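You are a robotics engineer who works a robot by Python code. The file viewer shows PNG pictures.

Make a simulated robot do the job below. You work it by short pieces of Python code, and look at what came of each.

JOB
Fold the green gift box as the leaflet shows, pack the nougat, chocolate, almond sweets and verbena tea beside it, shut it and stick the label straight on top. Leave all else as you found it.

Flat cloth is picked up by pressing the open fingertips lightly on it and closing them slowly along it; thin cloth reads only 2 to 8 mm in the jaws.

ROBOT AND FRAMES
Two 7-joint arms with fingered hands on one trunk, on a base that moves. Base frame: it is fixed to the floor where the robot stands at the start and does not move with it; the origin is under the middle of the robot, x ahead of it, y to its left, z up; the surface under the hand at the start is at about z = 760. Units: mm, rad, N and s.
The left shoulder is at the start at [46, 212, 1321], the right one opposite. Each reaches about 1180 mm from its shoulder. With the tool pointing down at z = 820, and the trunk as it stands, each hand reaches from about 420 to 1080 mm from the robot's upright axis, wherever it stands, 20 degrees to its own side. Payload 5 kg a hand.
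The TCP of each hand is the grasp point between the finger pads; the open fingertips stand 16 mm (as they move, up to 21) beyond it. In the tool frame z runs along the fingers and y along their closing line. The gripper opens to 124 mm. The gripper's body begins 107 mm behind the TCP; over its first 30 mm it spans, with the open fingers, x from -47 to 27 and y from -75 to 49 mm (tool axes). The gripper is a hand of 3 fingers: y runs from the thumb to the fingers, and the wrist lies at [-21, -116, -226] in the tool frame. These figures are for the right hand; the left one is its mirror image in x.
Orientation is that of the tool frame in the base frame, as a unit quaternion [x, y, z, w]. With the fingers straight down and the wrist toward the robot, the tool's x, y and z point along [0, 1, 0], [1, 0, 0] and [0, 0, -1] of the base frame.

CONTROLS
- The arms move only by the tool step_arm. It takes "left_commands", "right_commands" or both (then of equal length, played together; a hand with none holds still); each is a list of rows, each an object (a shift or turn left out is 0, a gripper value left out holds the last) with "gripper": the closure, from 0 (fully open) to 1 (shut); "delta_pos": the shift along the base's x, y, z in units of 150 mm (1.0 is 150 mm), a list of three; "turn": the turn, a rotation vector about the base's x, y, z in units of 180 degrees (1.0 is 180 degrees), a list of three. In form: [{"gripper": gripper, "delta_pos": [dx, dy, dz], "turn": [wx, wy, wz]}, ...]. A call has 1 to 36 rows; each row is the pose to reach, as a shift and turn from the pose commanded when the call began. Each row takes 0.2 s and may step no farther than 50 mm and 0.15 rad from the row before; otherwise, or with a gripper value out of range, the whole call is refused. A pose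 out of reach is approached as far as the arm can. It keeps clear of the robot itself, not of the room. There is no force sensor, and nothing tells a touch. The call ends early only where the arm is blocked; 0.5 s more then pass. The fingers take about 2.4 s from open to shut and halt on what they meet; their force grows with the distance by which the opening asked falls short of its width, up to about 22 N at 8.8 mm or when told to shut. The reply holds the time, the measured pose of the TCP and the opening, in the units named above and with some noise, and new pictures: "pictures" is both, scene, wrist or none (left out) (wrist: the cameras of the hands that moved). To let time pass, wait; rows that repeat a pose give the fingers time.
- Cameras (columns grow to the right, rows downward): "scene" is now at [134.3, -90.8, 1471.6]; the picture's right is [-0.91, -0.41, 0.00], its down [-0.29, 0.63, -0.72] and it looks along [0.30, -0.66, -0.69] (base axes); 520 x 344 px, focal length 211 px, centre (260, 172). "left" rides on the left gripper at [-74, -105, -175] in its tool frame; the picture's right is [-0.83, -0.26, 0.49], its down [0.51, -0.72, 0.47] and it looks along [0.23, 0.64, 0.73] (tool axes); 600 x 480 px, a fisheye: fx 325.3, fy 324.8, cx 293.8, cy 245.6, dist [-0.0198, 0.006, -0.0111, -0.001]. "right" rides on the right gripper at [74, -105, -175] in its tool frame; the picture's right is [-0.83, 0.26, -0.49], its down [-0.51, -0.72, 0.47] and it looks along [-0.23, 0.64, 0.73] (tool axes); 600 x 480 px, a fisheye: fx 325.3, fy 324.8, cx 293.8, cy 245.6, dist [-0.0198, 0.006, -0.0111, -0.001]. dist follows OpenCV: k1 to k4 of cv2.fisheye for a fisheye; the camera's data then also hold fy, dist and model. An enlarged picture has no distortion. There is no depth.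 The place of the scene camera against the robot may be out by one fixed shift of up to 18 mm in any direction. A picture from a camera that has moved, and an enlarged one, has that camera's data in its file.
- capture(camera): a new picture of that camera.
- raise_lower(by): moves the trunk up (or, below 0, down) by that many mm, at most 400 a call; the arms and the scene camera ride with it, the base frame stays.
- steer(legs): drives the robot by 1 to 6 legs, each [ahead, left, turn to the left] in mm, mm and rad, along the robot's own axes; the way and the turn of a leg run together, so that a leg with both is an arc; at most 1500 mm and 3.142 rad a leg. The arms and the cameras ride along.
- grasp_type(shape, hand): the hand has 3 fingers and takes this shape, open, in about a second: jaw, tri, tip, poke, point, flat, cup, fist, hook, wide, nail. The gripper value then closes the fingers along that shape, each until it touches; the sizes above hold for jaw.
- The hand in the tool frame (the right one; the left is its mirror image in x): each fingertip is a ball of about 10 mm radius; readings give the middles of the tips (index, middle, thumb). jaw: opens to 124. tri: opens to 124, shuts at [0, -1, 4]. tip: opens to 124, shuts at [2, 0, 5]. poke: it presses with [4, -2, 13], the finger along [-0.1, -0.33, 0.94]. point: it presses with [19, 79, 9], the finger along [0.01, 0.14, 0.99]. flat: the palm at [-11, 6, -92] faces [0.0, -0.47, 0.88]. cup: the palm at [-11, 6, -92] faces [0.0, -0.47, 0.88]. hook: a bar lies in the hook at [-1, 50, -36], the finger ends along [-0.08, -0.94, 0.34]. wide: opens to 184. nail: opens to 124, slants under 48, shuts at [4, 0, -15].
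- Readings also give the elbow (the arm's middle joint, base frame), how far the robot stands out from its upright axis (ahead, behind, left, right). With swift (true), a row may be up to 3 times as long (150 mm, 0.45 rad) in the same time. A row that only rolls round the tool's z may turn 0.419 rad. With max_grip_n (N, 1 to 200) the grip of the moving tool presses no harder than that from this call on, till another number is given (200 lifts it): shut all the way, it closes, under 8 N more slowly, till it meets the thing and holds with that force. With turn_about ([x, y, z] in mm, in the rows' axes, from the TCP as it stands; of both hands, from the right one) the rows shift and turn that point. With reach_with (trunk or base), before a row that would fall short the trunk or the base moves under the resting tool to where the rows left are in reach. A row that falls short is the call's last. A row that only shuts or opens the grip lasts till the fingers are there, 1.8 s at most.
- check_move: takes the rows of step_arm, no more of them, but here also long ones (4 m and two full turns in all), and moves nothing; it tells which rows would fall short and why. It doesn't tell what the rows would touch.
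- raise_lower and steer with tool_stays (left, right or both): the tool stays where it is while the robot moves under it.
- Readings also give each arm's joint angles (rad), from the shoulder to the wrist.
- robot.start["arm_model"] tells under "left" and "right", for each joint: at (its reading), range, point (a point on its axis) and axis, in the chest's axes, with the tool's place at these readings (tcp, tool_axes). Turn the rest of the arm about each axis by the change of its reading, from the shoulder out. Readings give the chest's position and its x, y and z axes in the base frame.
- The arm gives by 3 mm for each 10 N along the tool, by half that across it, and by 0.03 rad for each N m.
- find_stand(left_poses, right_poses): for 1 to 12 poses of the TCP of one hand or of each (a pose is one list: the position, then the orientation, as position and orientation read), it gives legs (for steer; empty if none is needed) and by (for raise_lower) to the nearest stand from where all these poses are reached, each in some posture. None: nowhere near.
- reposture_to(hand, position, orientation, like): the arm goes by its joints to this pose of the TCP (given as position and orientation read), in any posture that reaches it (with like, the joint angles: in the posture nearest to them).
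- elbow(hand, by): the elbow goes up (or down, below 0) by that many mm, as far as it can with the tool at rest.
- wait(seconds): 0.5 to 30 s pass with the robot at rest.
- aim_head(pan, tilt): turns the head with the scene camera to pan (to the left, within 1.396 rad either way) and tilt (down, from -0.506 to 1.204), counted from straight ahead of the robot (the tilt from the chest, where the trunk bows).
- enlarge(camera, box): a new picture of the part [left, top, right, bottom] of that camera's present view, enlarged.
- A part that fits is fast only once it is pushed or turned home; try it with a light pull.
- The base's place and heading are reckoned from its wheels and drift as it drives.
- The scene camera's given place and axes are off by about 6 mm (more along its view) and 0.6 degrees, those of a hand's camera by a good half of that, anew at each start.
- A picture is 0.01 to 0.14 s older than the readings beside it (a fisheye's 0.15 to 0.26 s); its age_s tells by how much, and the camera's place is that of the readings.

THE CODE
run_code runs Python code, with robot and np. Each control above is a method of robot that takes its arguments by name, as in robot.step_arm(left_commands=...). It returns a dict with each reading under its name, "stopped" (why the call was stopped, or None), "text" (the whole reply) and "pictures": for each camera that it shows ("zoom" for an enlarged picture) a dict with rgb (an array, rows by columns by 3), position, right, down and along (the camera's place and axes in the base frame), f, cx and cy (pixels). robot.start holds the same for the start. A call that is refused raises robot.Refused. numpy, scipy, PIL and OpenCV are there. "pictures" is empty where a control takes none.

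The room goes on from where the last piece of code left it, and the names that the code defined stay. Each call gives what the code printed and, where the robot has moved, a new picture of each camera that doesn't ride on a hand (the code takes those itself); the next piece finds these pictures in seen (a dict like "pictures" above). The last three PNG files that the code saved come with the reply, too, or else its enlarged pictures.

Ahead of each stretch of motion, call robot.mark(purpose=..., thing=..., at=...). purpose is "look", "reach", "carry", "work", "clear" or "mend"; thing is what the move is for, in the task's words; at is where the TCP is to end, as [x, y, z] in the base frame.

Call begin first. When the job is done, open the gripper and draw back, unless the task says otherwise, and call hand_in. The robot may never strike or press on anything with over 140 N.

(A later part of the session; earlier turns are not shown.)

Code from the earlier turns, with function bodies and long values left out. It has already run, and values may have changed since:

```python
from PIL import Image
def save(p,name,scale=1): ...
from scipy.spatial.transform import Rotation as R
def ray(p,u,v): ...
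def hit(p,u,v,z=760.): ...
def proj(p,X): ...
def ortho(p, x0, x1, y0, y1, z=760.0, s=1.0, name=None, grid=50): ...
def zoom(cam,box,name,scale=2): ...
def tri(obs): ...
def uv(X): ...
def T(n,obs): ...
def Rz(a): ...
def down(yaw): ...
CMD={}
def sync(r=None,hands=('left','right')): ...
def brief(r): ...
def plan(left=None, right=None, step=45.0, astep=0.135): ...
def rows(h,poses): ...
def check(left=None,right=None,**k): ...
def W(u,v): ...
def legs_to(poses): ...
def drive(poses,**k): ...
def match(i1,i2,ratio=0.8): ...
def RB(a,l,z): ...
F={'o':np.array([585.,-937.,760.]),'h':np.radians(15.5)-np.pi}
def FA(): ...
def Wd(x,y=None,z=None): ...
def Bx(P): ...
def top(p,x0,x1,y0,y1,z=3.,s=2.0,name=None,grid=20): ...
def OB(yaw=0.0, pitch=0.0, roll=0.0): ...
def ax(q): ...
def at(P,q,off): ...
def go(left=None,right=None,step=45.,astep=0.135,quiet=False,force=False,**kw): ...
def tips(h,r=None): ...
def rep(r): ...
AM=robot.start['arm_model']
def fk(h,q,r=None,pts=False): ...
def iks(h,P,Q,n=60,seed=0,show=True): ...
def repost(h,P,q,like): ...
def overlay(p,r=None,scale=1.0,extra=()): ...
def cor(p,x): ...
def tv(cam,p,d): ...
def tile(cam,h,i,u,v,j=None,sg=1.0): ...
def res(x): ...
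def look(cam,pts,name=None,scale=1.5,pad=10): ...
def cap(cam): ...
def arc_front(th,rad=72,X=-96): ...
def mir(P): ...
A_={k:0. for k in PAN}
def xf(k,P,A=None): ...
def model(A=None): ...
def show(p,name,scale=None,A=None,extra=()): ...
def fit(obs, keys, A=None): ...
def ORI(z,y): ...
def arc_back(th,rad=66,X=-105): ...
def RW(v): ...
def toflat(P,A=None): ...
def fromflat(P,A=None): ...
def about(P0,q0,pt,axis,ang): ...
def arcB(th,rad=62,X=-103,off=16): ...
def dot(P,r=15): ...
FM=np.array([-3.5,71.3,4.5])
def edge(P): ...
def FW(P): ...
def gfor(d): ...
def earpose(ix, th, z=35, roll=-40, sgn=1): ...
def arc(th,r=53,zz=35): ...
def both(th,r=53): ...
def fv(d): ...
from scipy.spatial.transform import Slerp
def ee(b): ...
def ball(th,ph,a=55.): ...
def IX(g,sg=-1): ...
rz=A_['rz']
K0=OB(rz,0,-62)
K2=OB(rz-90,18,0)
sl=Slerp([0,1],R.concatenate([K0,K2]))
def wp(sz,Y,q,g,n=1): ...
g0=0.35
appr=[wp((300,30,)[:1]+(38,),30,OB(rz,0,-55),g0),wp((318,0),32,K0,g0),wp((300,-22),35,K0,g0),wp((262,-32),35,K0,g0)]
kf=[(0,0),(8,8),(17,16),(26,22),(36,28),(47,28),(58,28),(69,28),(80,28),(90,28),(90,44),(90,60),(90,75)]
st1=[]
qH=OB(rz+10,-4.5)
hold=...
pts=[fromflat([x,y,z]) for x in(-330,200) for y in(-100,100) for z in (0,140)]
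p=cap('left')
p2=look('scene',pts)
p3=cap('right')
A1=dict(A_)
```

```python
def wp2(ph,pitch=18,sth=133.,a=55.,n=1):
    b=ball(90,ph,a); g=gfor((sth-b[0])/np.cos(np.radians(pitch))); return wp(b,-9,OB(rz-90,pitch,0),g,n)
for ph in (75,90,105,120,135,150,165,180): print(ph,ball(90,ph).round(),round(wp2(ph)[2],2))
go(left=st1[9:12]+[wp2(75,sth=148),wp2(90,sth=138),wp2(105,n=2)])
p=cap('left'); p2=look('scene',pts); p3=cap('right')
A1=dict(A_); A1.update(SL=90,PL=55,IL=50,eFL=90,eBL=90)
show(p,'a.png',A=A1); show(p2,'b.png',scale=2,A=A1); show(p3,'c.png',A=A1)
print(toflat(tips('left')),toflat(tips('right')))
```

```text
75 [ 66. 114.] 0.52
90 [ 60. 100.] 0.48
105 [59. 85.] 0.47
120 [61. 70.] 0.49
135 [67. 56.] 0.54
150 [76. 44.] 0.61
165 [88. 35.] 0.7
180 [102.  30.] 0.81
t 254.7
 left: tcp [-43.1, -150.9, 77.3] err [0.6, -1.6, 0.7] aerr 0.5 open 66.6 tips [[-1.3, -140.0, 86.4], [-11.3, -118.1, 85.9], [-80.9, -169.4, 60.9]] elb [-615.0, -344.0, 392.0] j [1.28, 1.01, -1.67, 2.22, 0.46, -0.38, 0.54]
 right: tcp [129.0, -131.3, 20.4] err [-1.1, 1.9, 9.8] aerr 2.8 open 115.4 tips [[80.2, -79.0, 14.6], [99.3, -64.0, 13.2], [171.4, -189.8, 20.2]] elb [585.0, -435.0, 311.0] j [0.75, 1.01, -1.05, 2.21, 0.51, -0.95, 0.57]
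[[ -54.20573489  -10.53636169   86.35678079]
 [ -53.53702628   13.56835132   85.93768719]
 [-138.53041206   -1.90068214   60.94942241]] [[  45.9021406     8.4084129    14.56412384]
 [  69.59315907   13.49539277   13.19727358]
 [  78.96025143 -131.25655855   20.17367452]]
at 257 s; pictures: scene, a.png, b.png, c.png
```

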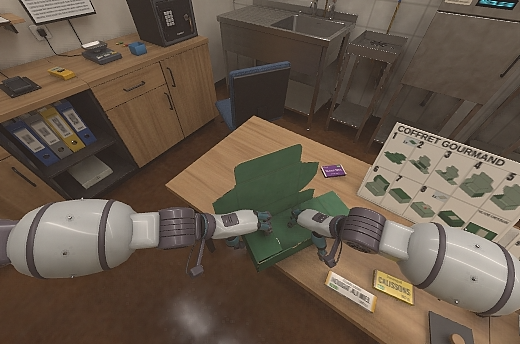

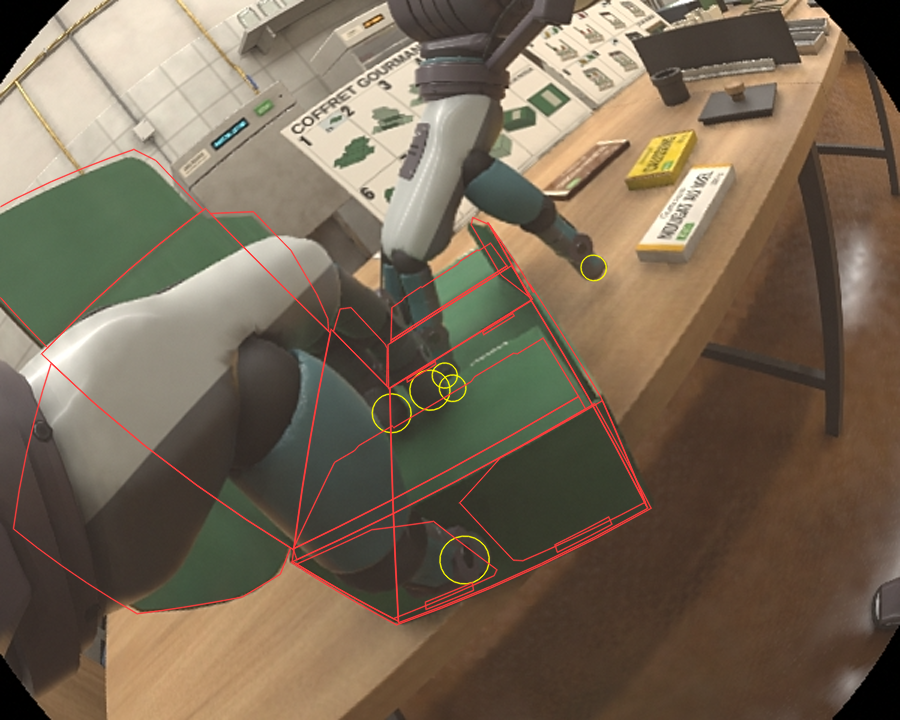

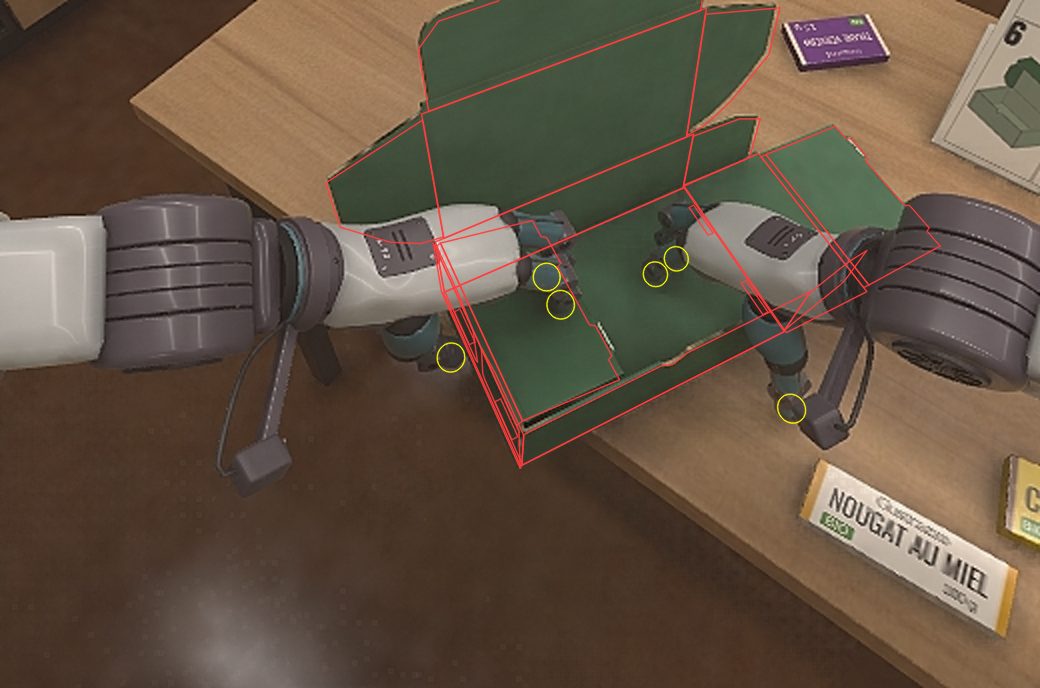

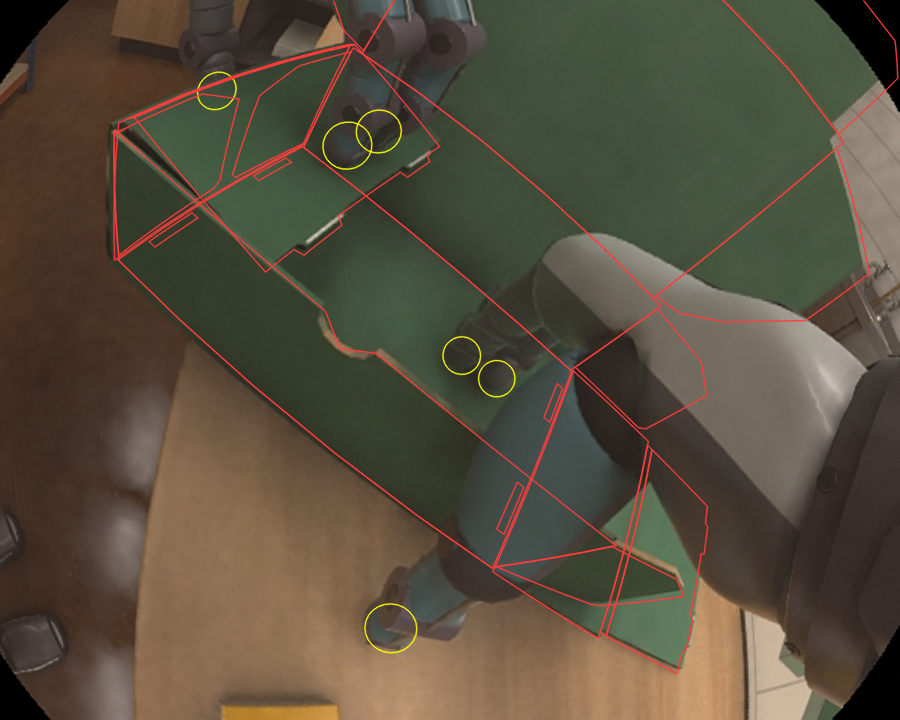

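```python
def gfor(d): return float(np.clip((141.3-d)/120,0,1))
def IX(g,sg=-1): return np.array([8.8*sg,70-60*g,4.])
go(left=[wp2(118,18,n=2),wp2(131,17,n=2),wp2(144,16,n=2),wp2(157,14,n=2)])
p=cap('left'); p2=look('scene',pts); p3=cap('right')
A1=dict(A_); A1.update(SL=90,PL=80,IL=77,eFL=90,eBL=90)
show(p,'a.png',A=A1); show(p2,'b.png',scale=2,A=A1); show(p3,'c.png',A=A1)
print(toflat(tips('left')),toflat(tips('right')),ball(90,157))
```

```text
t 261.1
 left: tcp [-53.1, -156.5, 37.7] err [0.8, -2.3, 0.6] aerr 0.2 open 38.0 tips [[-23.1, -152.0, 40.3], [-33.7, -128.9, 40.2], [-74.6, -168.3, 29.0]] elb [-609.0, -339.0, 384.0] j [1.27, 0.98, -1.71, 2.17, 0.48, -0.41, 0.51]
 right: tcp [128.9, -131.3, 20.5] err [-1.2, 1.9, 9.9] aerr 2.9 open 115.1 tips [[80.2, -78.8, 14.8], [99.3, -63.9, 13.4], [171.2, -189.9, 20.1]] elb [585.0, -435.0, 311.0] j [0.75, 1.01, -1.05, 2.21, 0.51, -0.95, 0.57]
[[ -79.04876024  -11.7729649    40.30238599]
 [ -78.37367151   13.62921568   40.18629735]
 [-132.41821093   -3.73259482   28.96465334]] [[  45.94983351    8.52286161   14.80484415]
 [  69.64906346   13.56762703   13.42395988]
 [  78.75009127 -131.21377373   20.13643233]] [81.53439624 39.46216468]
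at 263 s; pictures: scene, a.png, b.png, c.png
```

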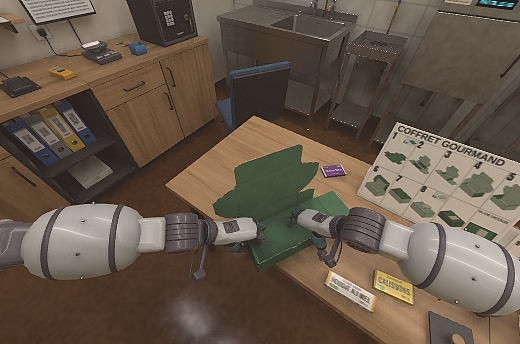

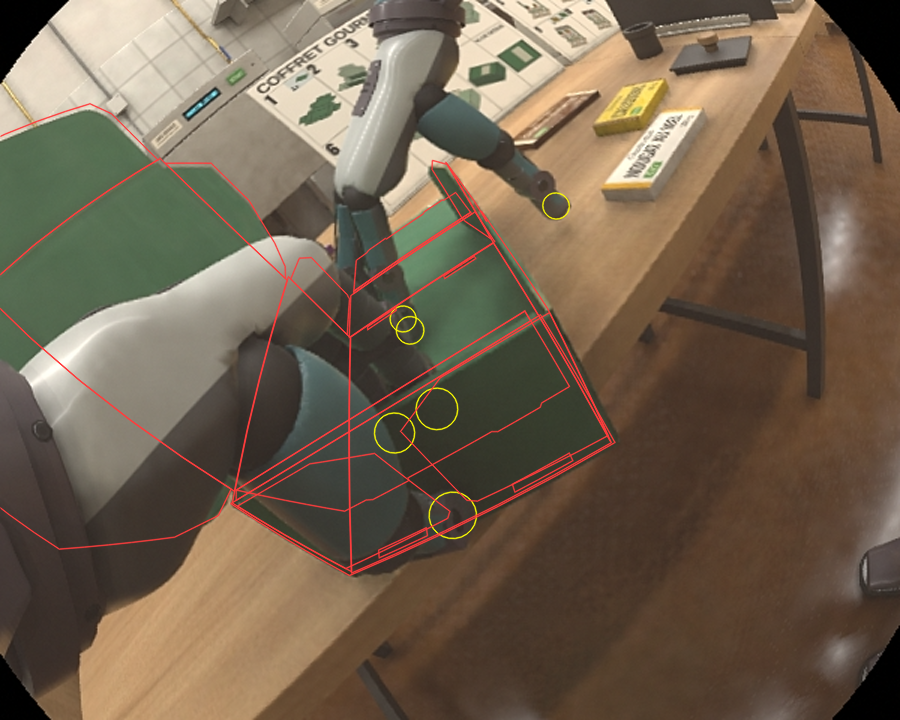

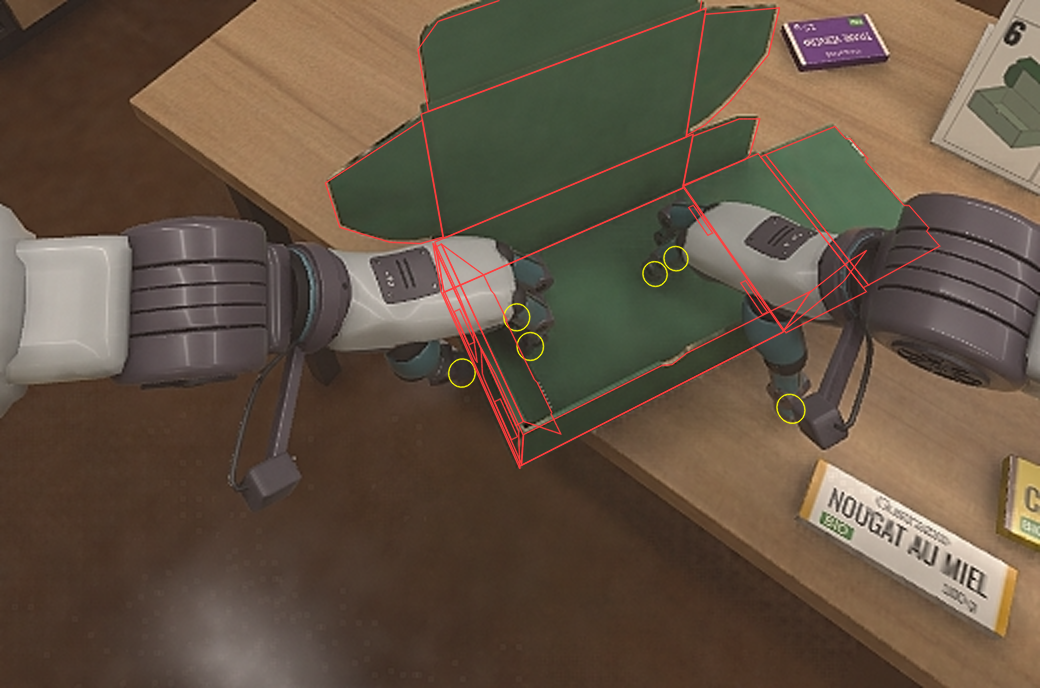

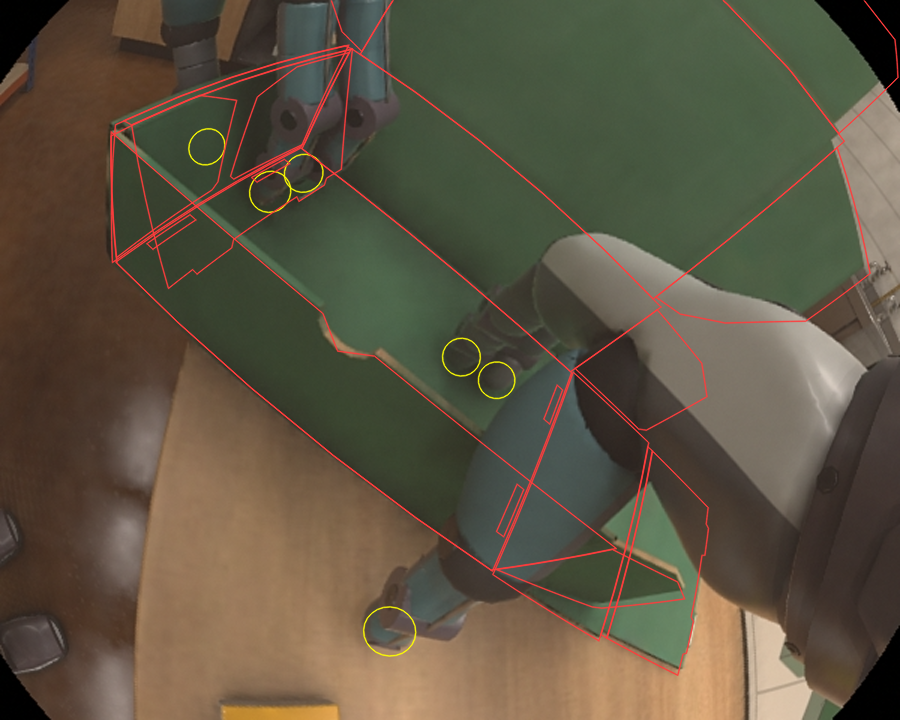

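```python
qP=OB(rz-90,8,0)
go(left=[(FW([-111,0,30]),OB(rz-90,11,0),0.85,2),(FW([-116.5,0,27]),qP,1.0,3),(None,None,1.0,4)])
p2=look('scene',[fromflat([x,y,z]) for x in(-150,-50) for y in(-90,90) for z in (0,90)]); p3=look('right',[fromflat([x,y,z]) for x in(-125,-70) for y in(-80,80) for z in (0,90)]); p=cap('left')
A1=dict(A_); A1.update(SL=90,PL=90,IL=90,eFL=90,eBL=90)
show(p,'a.png',A=A1); Image.fromarray(p2['rgb']).resize((1040,688)).save('b.png'); show(p3,'c.png',A=A1)
print(toflat(tips('left')),toflat(tips('right')))
```

```text
t 267.6
 left: tcp [-59.5, -158.8, 33.8] err [2.4, -0.9, 6.8] aerr 1.2 open 27.1 tips [[-36.8, -157.0, 33.5], [-46.1, -136.2, 34.3], [-74.7, -166.8, 29.1]] elb [-597.0, -320.0, 399.0] j [1.36, 0.96, -1.78, 2.17, 0.55, -0.48, 0.49]
 right: tcp [128.9, -131.6, 20.1] err [-1.2, 1.6, 9.5] aerr 3.0 open 114.9 tips [[80.1, -79.2, 14.5], [99.5, -64.5, 14.0], [171.3, -190.1, 19.7]] elb [585.0, -435.0, 311.0] j [0.75, 1.01, -1.05, 2.21, 0.51, -0.95, 0.56]
[[ -93.54736611  -10.1970808    33.52753887]
 [ -92.70275585   12.59530764   34.32356845]
 [-131.87864738   -2.33022874   29.11896599]] [[  45.68726516    8.19600745   14.51160168]
 [  69.53081324   12.93237654   13.98054344]
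 [  78.76088725 -131.4833798    19.65108593]]
at 270 s; pictures: scene, a.png, b.png, c.png
```

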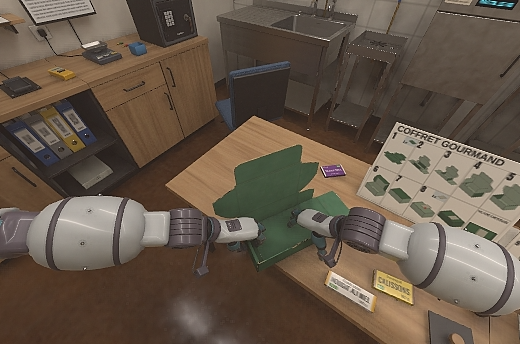

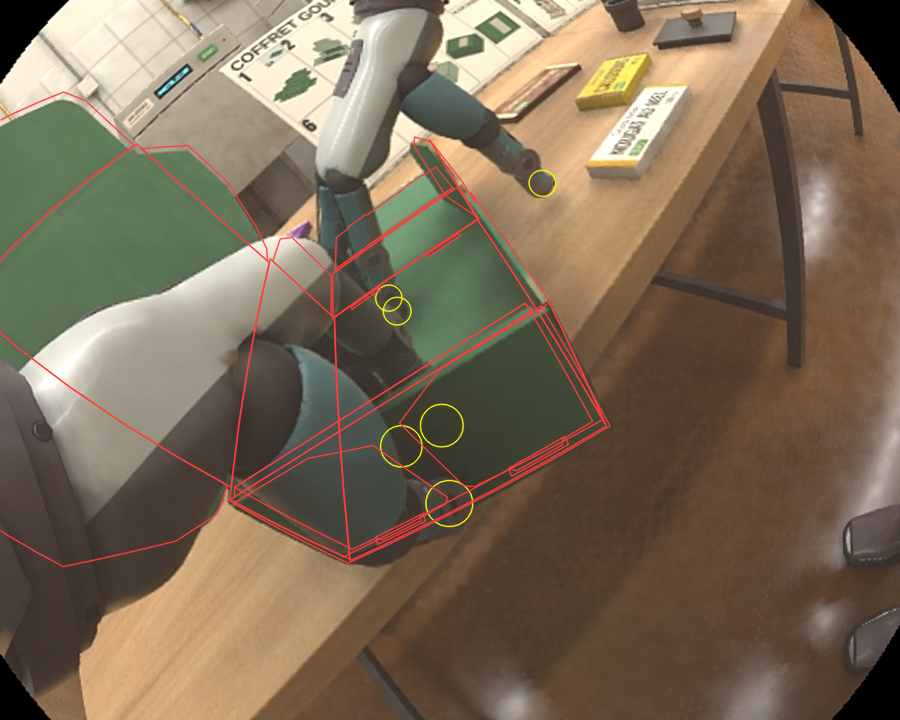

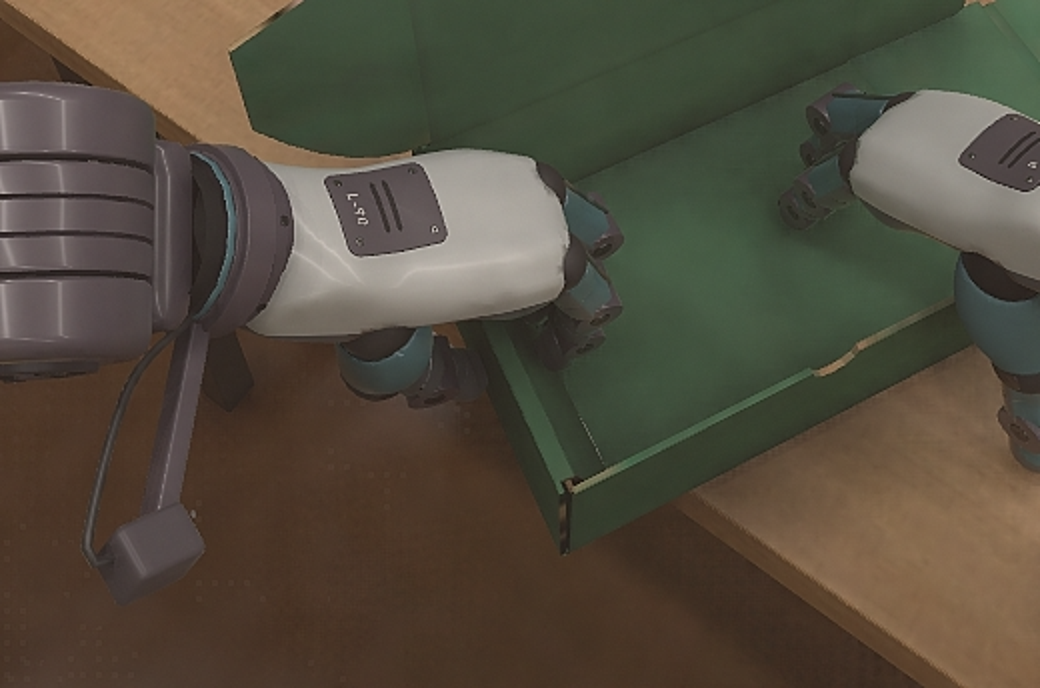

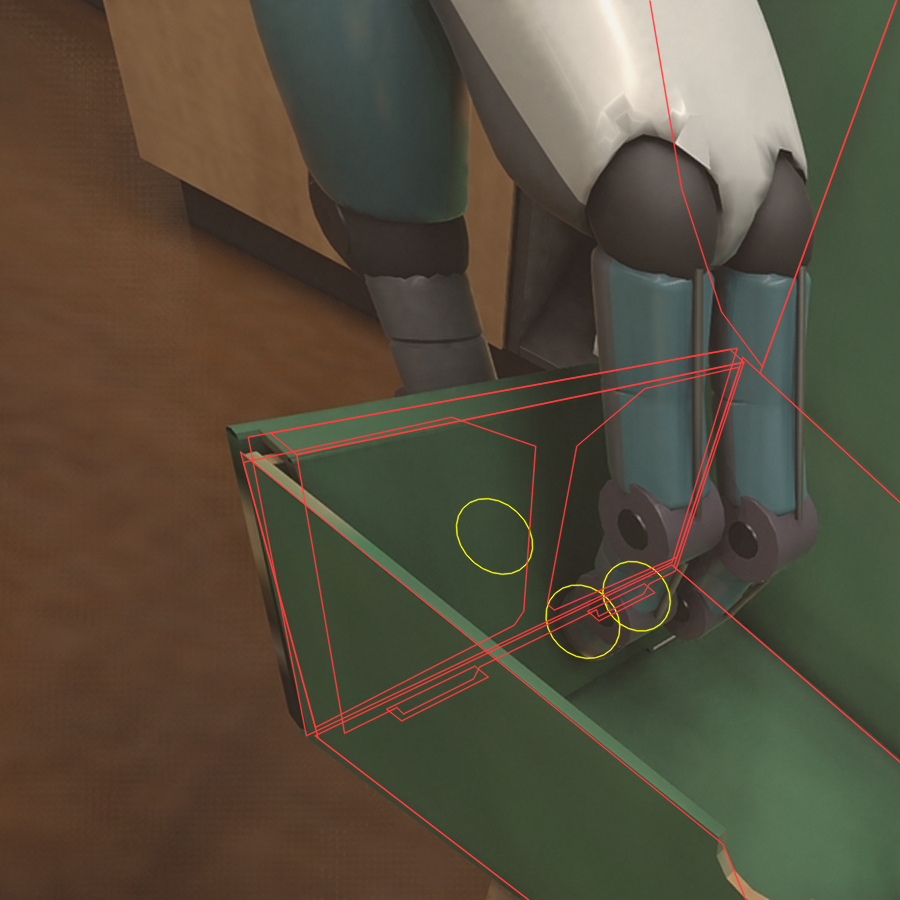

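```python
go(left=[(FW([-116.5,0,36]),qP,1.0,3),(None,None,1.0,3)])
p2=look('scene',[fromflat([x,y,z]) for x in(-130,-70) for y in(-80,20) for z in (0,90)]); p3=look('right',[fromflat([x,y,z]) for x in(-125,-70) for y in(-80,80) for z in (0,90)])
Image.fromarray(p2['rgb']).resize((1040,688)).save('b.png'); show(p3,'c.png',A=A1)
print(toflat(tips('left')),toflat(tips('right')))
```

```text
t 273.9
 left: tcp [-60.3, -159.2, 35.7] err [1.6, -1.3, -0.3] aerr 0.4 open 26.0 tips [[-36.2, -158.0, 34.9], [-47.3, -135.1, 34.8], [-75.0, -166.0, 30.4]] elb [-600.0, -317.0, 399.0] j [1.36, 0.96, -1.78, 2.18, 0.56, -0.51, 0.49]
 right: tcp [128.4, -131.3, 20.8] err [-1.7, 2.0, 10.2] aerr 3.0 open 115.0 tips [[79.5, -79.0, 15.2], [98.1, -65.6, 14.6], [170.9, -189.7, 20.4]] elb [583.0, -431.0, 309.0] j [0.75, 1.01, -1.05, 2.21, 0.51, -0.95, 0.56]
[[ -93.47533919  -11.36402817   34.89449204]
 [ -93.35182731   14.13601969   34.84648987]
 [-131.82201878   -1.44247313   30.39172505]] [[  45.23410255    8.69974993   15.210651  ]
 [  67.81598277   12.5416803    14.58754841]
 [  78.57106786 -130.9169418    20.35225904]]
at 276 s; pictures: scene, b.png, c.png
```

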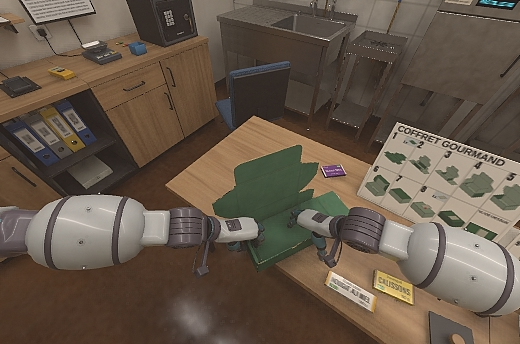

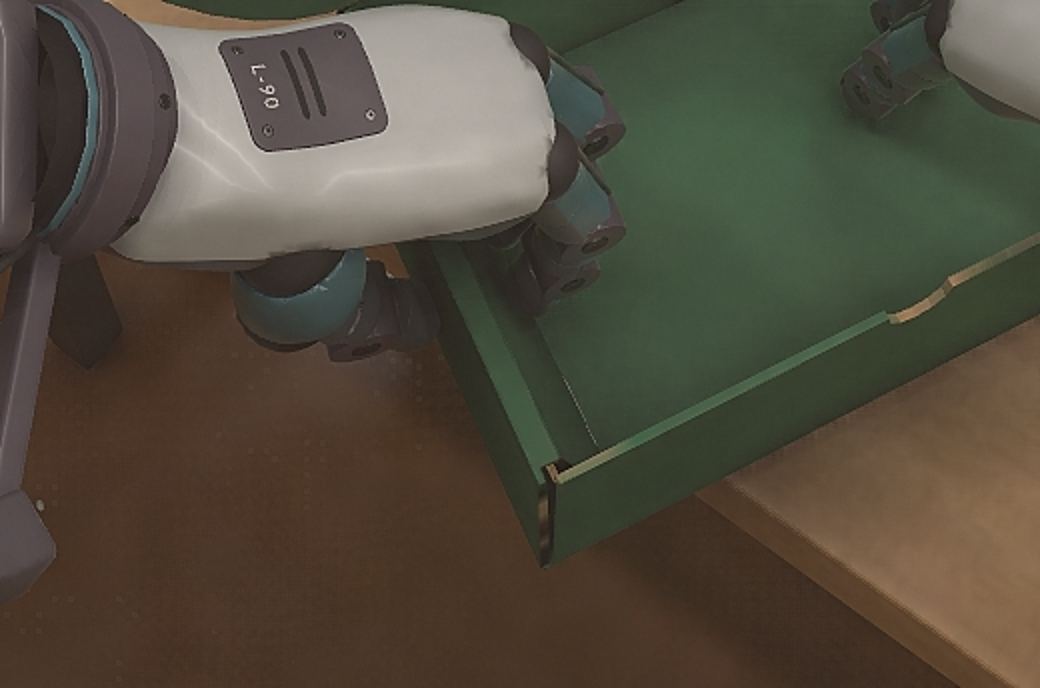

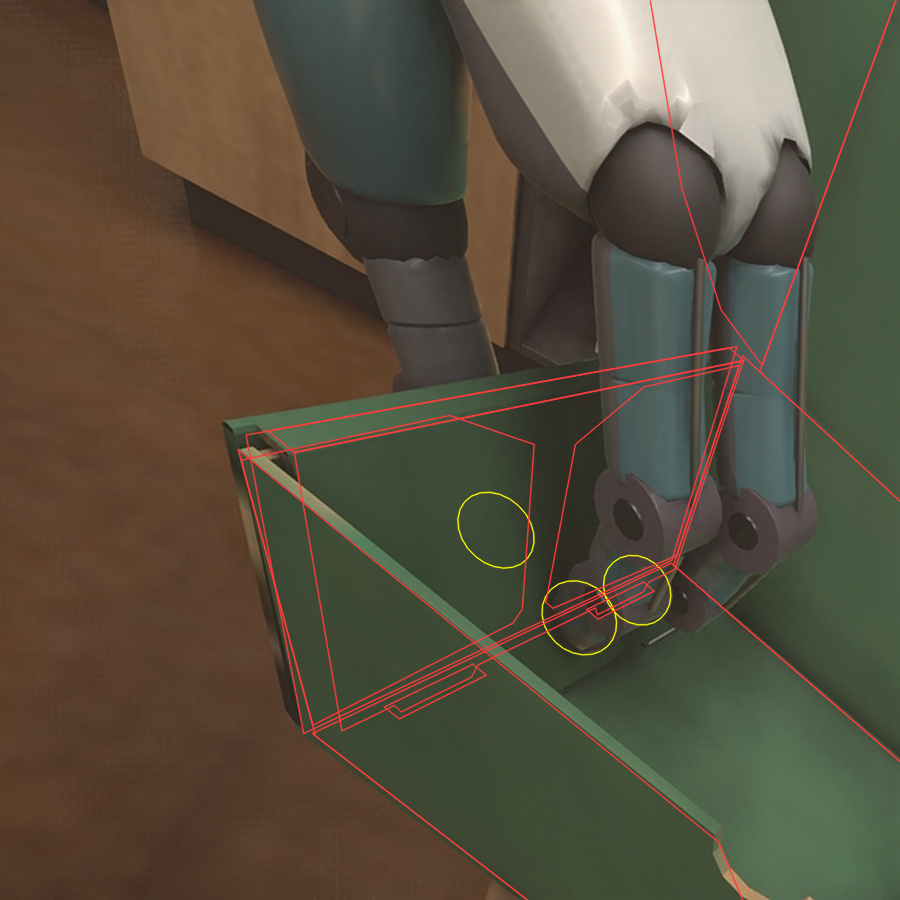

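```python
for px in [(660,638),(565,690),(640,650)]:
    print(toflat(Bx(hit(p3,(px[0]+.5)/1.5-.5,(px[1]+.5)/1.5-.5,764))).round(1) if True else '')
pa=look('right',[fromflat([x,y,z]) for x in(-110,-90) for y in(10,70) for z in (0,20)],pad=4); Image.fromarray(pa['rgb']).resize((900,900)).save('a.png')
pb=look('right',[fromflat([x,y,z]) for x in(-125,-105) for y in(-82,-50) for z in (65,90)],pad=4); Image.fromarray(pb['rgb']).resize((900,900)).save('b.png')
pc=look('left',[fromflat([x,y,z]) for x in(-125,-105) for y in(-82,-50) for z in (65,90)],pad=4); Image.fromarray(pc['rgb']).resize((900,900)).save('c.png')
```

```text
[-93.   36.6   4. ]
[-93.7 -10.9   4. ]
[-92.9  25.2   4. ]
at 282 s; pictures: a.png, b.png, c.png
```

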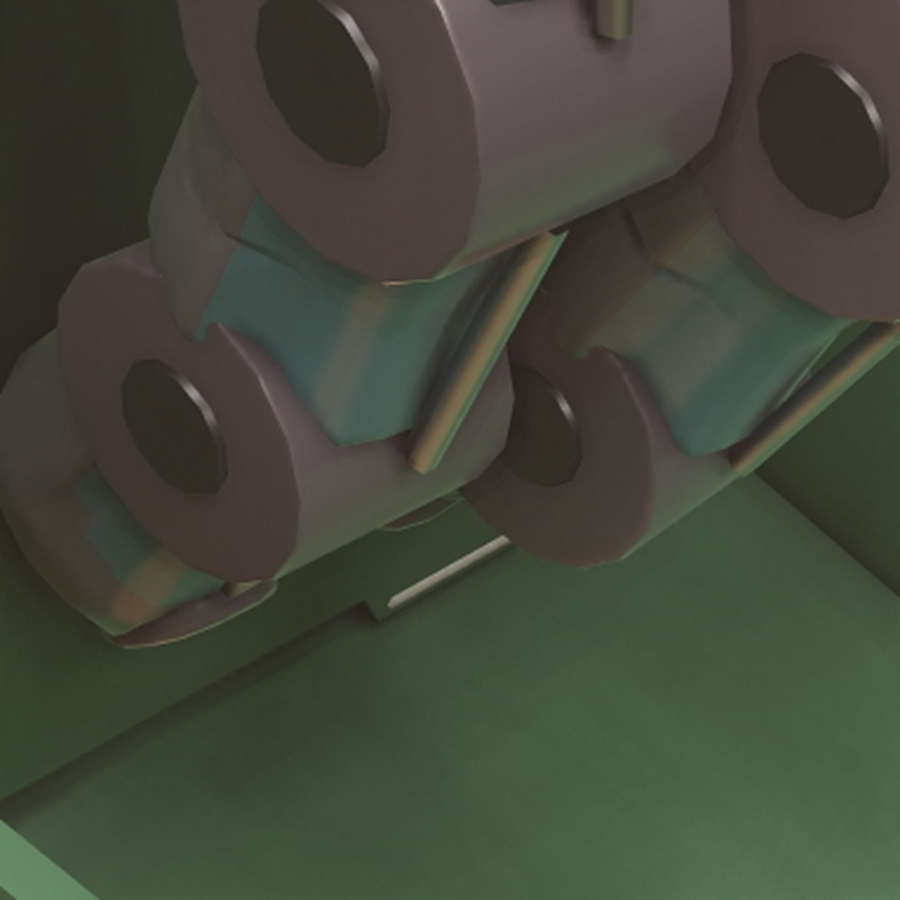

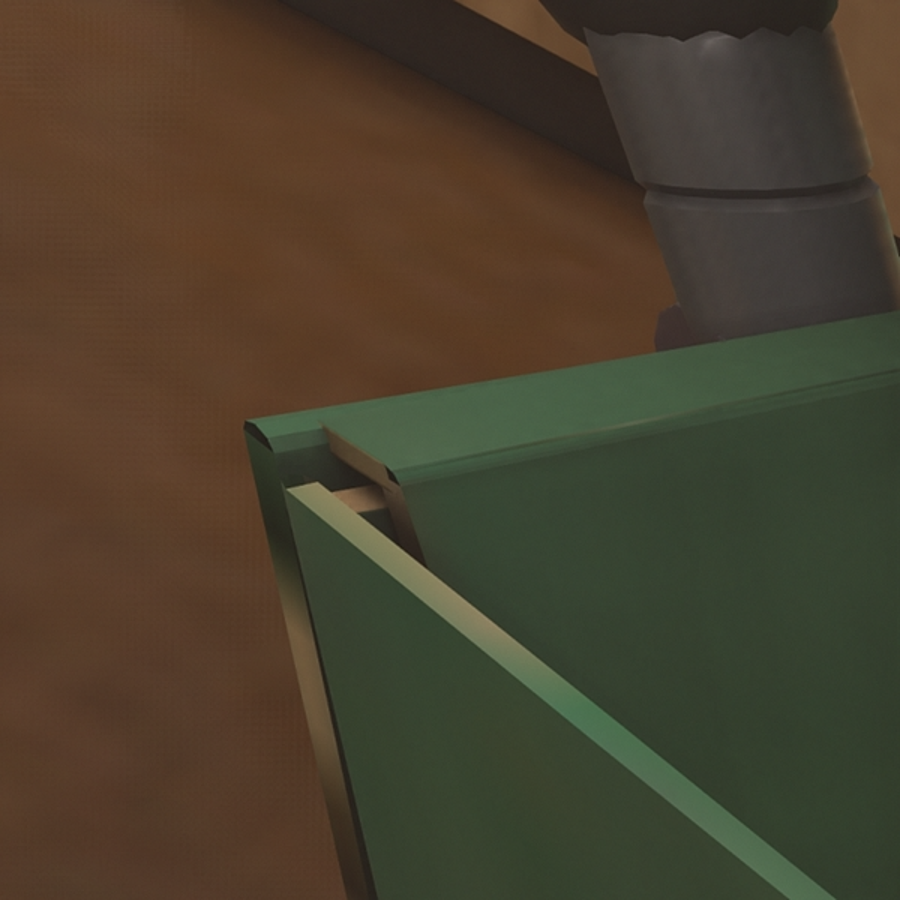

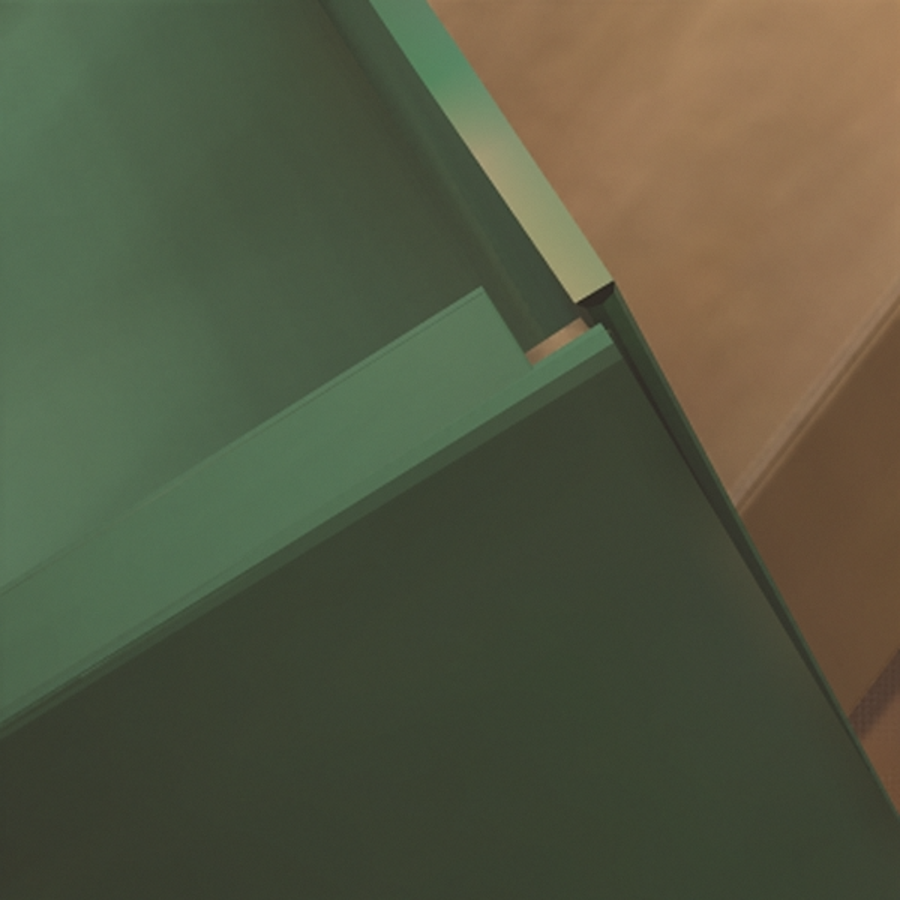

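```python
qP=OB(rz-90,22,0)
c=fromflat([-114.5,0,32.5])
go(left=[(at(c,qP,[0,0,3]),qP,1.0,5),(None,None,1.0,3)])
p2=look('scene',[fromflat([x,y,z]) for x in(-130,-70) for y in(-80,20) for z in (0,90)]); p3=look('right',[fromflat([x,y,z]) for x in(-125,-70) for y in(-80,80) for z in (0,90)])
Image.fromarray(p2['rgb']).resize((1040,688)).save('b.png'); show(p3,'c.png',A=A1)
print(toflat(tips('left')),toflat(tips('right')))
```

```text
t 285.7
 left: tcp [-63.5, -160.6, 35.6] err [-2.3, -3.0, 0.3] aerr 0.7 open 14.1 tips [[-48.5, -162.7, 36.4], [-59.3, -140.3, 36.5], [-74.6, -166.1, 30.4]] elb [-624.0, -379.0, 370.0] j [1.13, 1.04, -1.62, 2.15, 0.33, -0.25, 0.56]
 right: tcp [128.6, -131.3, 20.7] err [-1.5, 1.9, 10.1] aerr 2.8 open 115.0 tips [[79.9, -78.9, 14.9], [99.1, -64.4, 13.1], [170.8, -189.9, 20.5]] elb [583.0, -435.0, 311.0] j [0.75, 1.01, -1.05, 2.21, 0.51, -0.95, 0.57]
[[-106.51595922  -10.20387349   36.40290283]
 [-106.40032531   14.69724846   36.54696662]
 [-131.4926702    -1.75946503   30.38410941]] [[  45.66298561    8.63291682   14.86535148]
 [  69.25954591   13.13724106   13.11223848]
 [  78.45783932 -131.09421289   20.47220394]]
at 288 s; pictures: scene, b.png, c.png
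```

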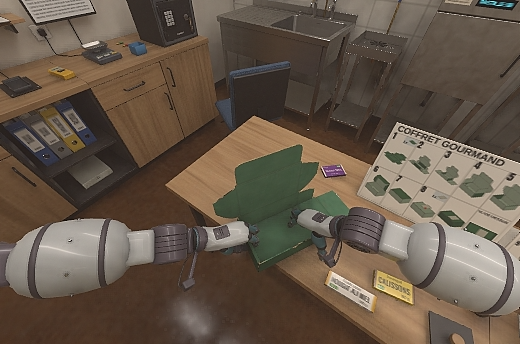

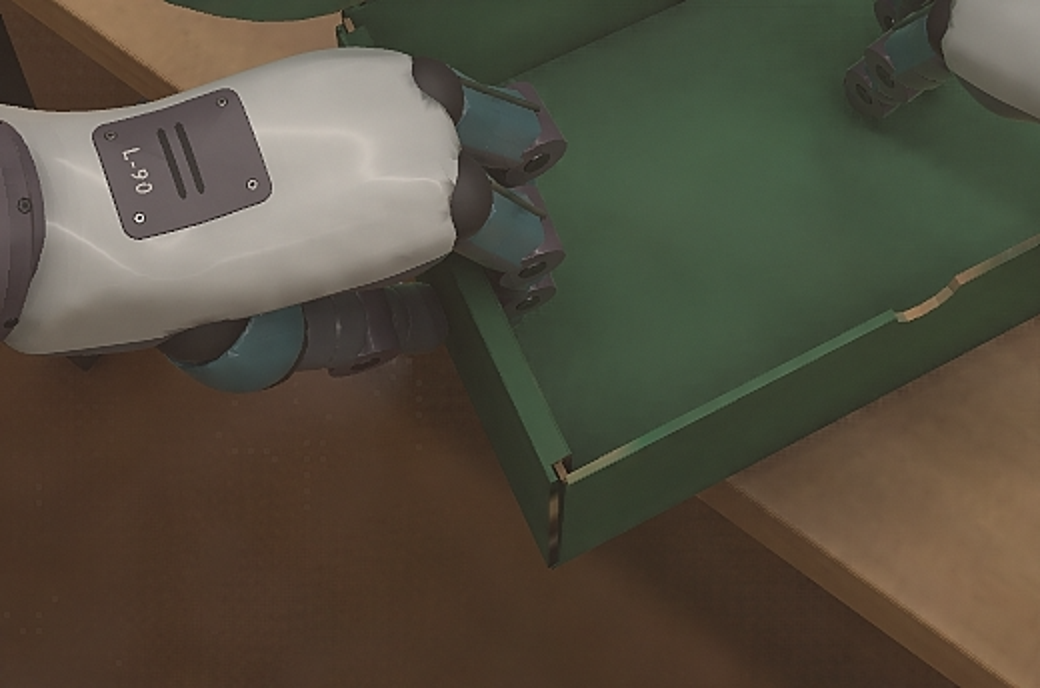

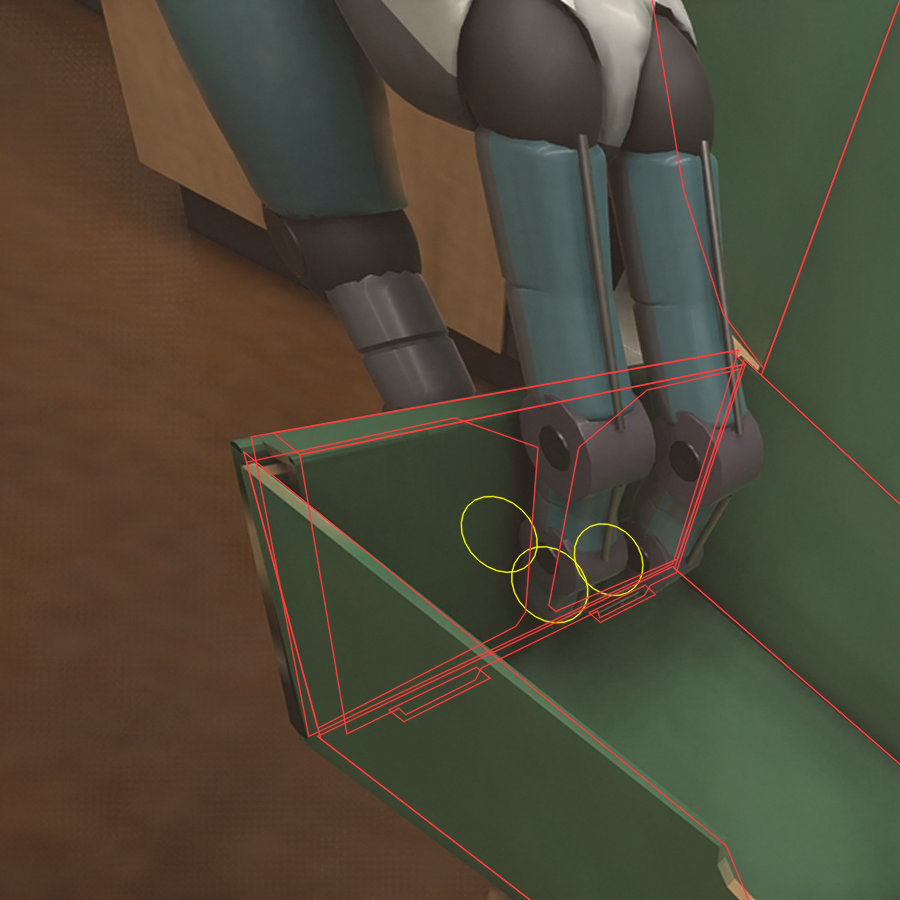

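```python
pa=look('right',[fromflat([x,y,z]) for x in(-118,-100) for y in(10,70) for z in (0,15)],pad=4); Image.fromarray(pa['rgb']).resize((900,900)).save('a.png')
qP=OB(rz-90,8,0)
c=fromflat([-118,0,32.5])
go(left=[(at(c,qP,[0,0,3]),qP,1.0,4)])
pb=look('right',[fromflat([x,y,z]) for x in(-118,-100) for y in(10,70) for z in (0,15)],pad=4); Image.fromarray(pb['rgb']).resize((900,900)).save('b.png')
pc=look('right',[fromflat([x,y,z]) for x in(-125,-105) for y in(-82,-50) for z in (65,90)],pad=4); Image.fromarray(pc['rgb']).resize((900,900)).save('c.png')
print(toflat(tips('left')),toflat(tips('right')))
```

```text
t 293.4
 left: tcp [-62.9, -160.1, 36.3] err [0.7, -1.3, 0.8] aerr 0.3 open 10.6 tips [[-48.8, -161.2, 35.2], [-59.0, -141.1, 33.6], [-72.9, -165.7, 31.9]] elb [-602.0, -316.0, 405.0] j [1.39, 0.96, -1.81, 2.19, 0.55, -0.5, 0.52]
 right: tcp [128.6, -131.1, 20.6] err [-1.5, 2.1, 10.0] aerr 3.0 open 115.0 tips [[80.0, -78.6, 14.9], [99.2, -64.2, 13.2], [170.9, -189.7, 20.2]] elb [584.0, -434.0, 310.0] j [0.75, 1.01, -1.05, 2.21, 0.51, -0.95, 0.57]
[[-106.13634128   -8.74324868   35.22739087]
 [-106.49228762   13.85541071   33.5709199 ]
 [-129.73332738   -2.13676139   31.92942595]] [[  45.79565905    8.79944041   14.93667038]
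 [  69.39337868   13.30925769   13.21354062]
 [  78.59091081 -130.94143956   20.18718703]]
at 296 s; pictures: scene, a.png, b.png, c.png
```

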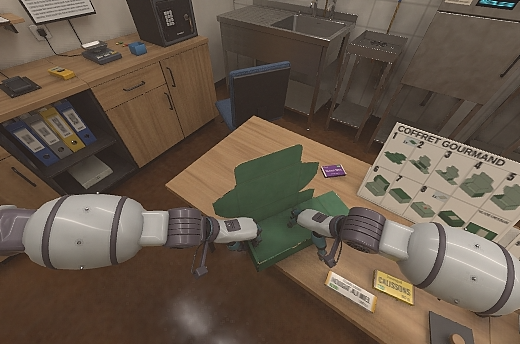

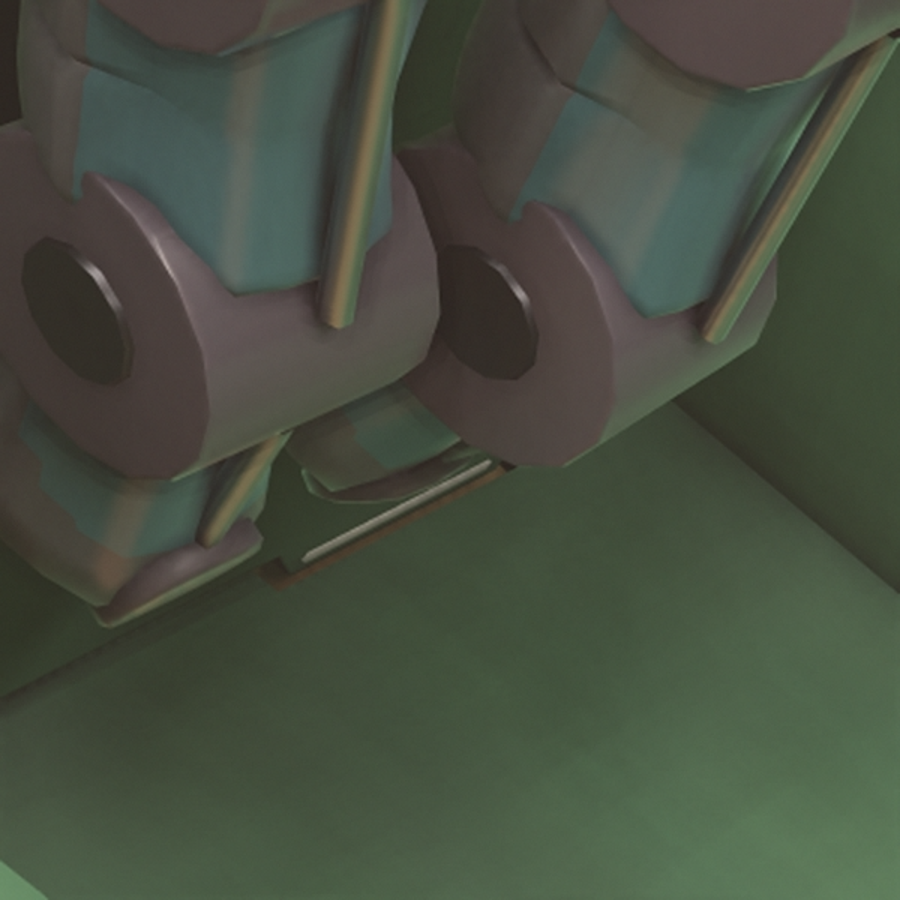

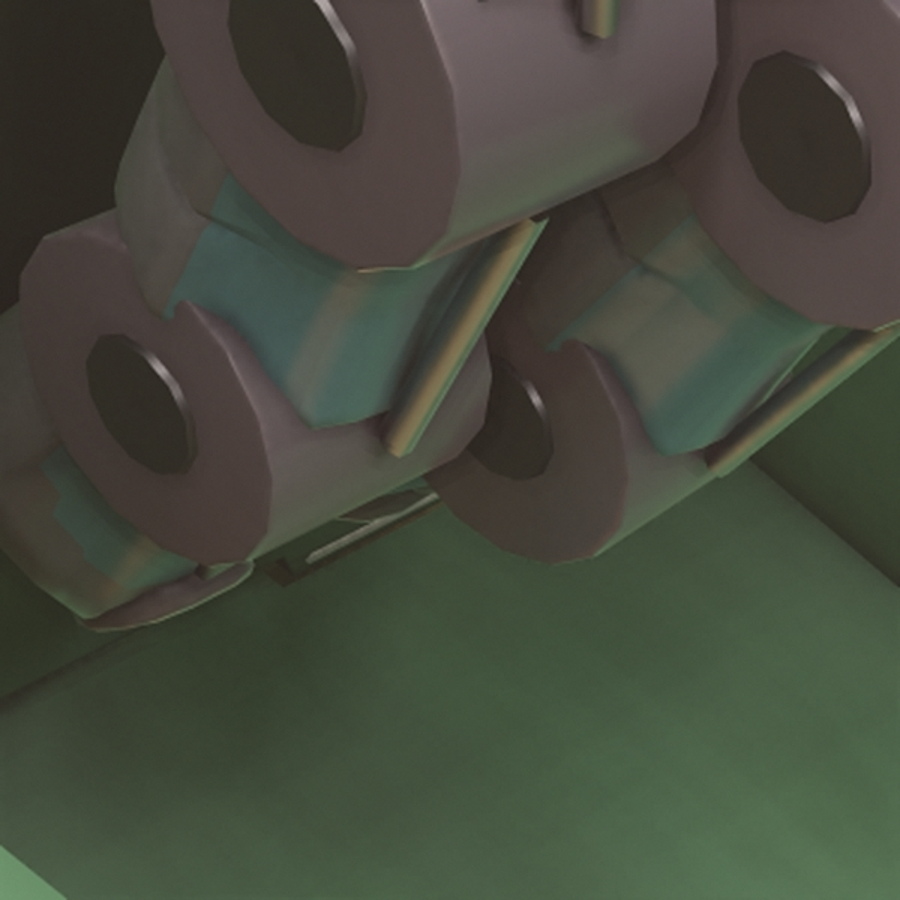

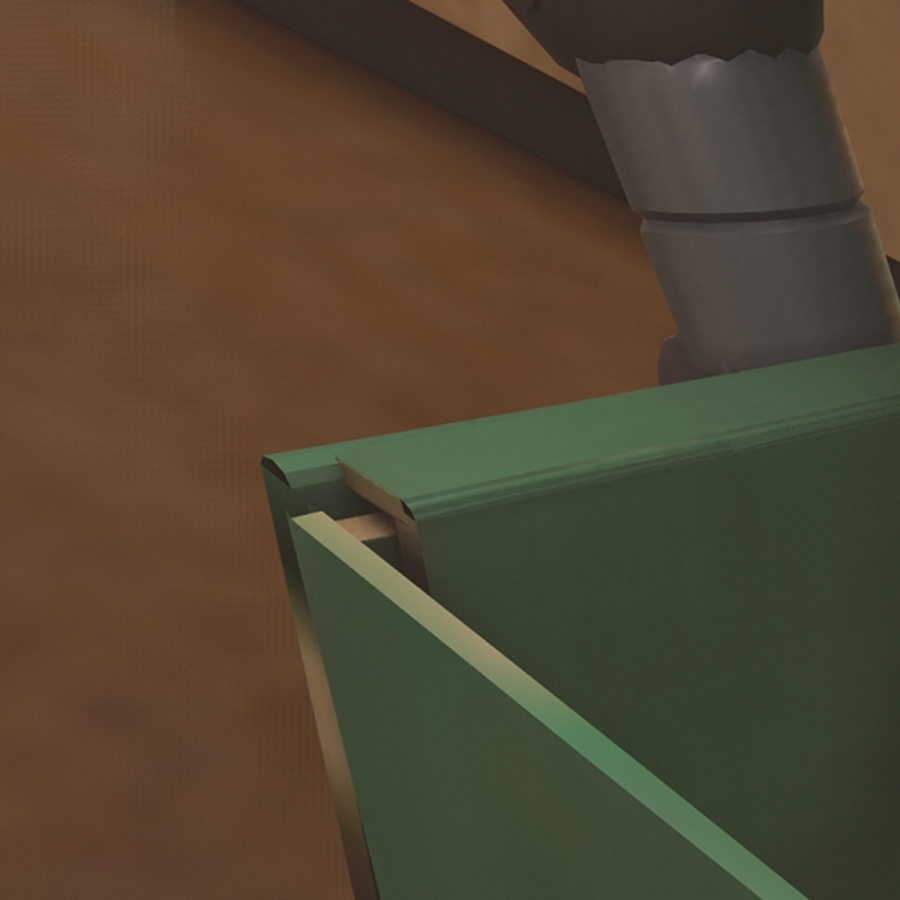

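```python
A_.update(SL=90,PL=90,IL=90,eFL=90,eBL=90,F=89,B=90)
pz=look('scene',[[x,y,0] for x in(-330,560) for y in(-380,420)],pad=0)
top(pz,-360,620,-420,460,z=1,s=1.1,name='a.png',grid=50)
print(F); print(Bx([1187.8,-806.3,760]))
```

```text
{'o': array([ 584.39182744, -945.62441258,  760.        ]), 'h': np.float64(-2.8859019181726238)}
[ -17.81540941 -619.02772623    0.        ]
at 298 s; pictures: a.png
```

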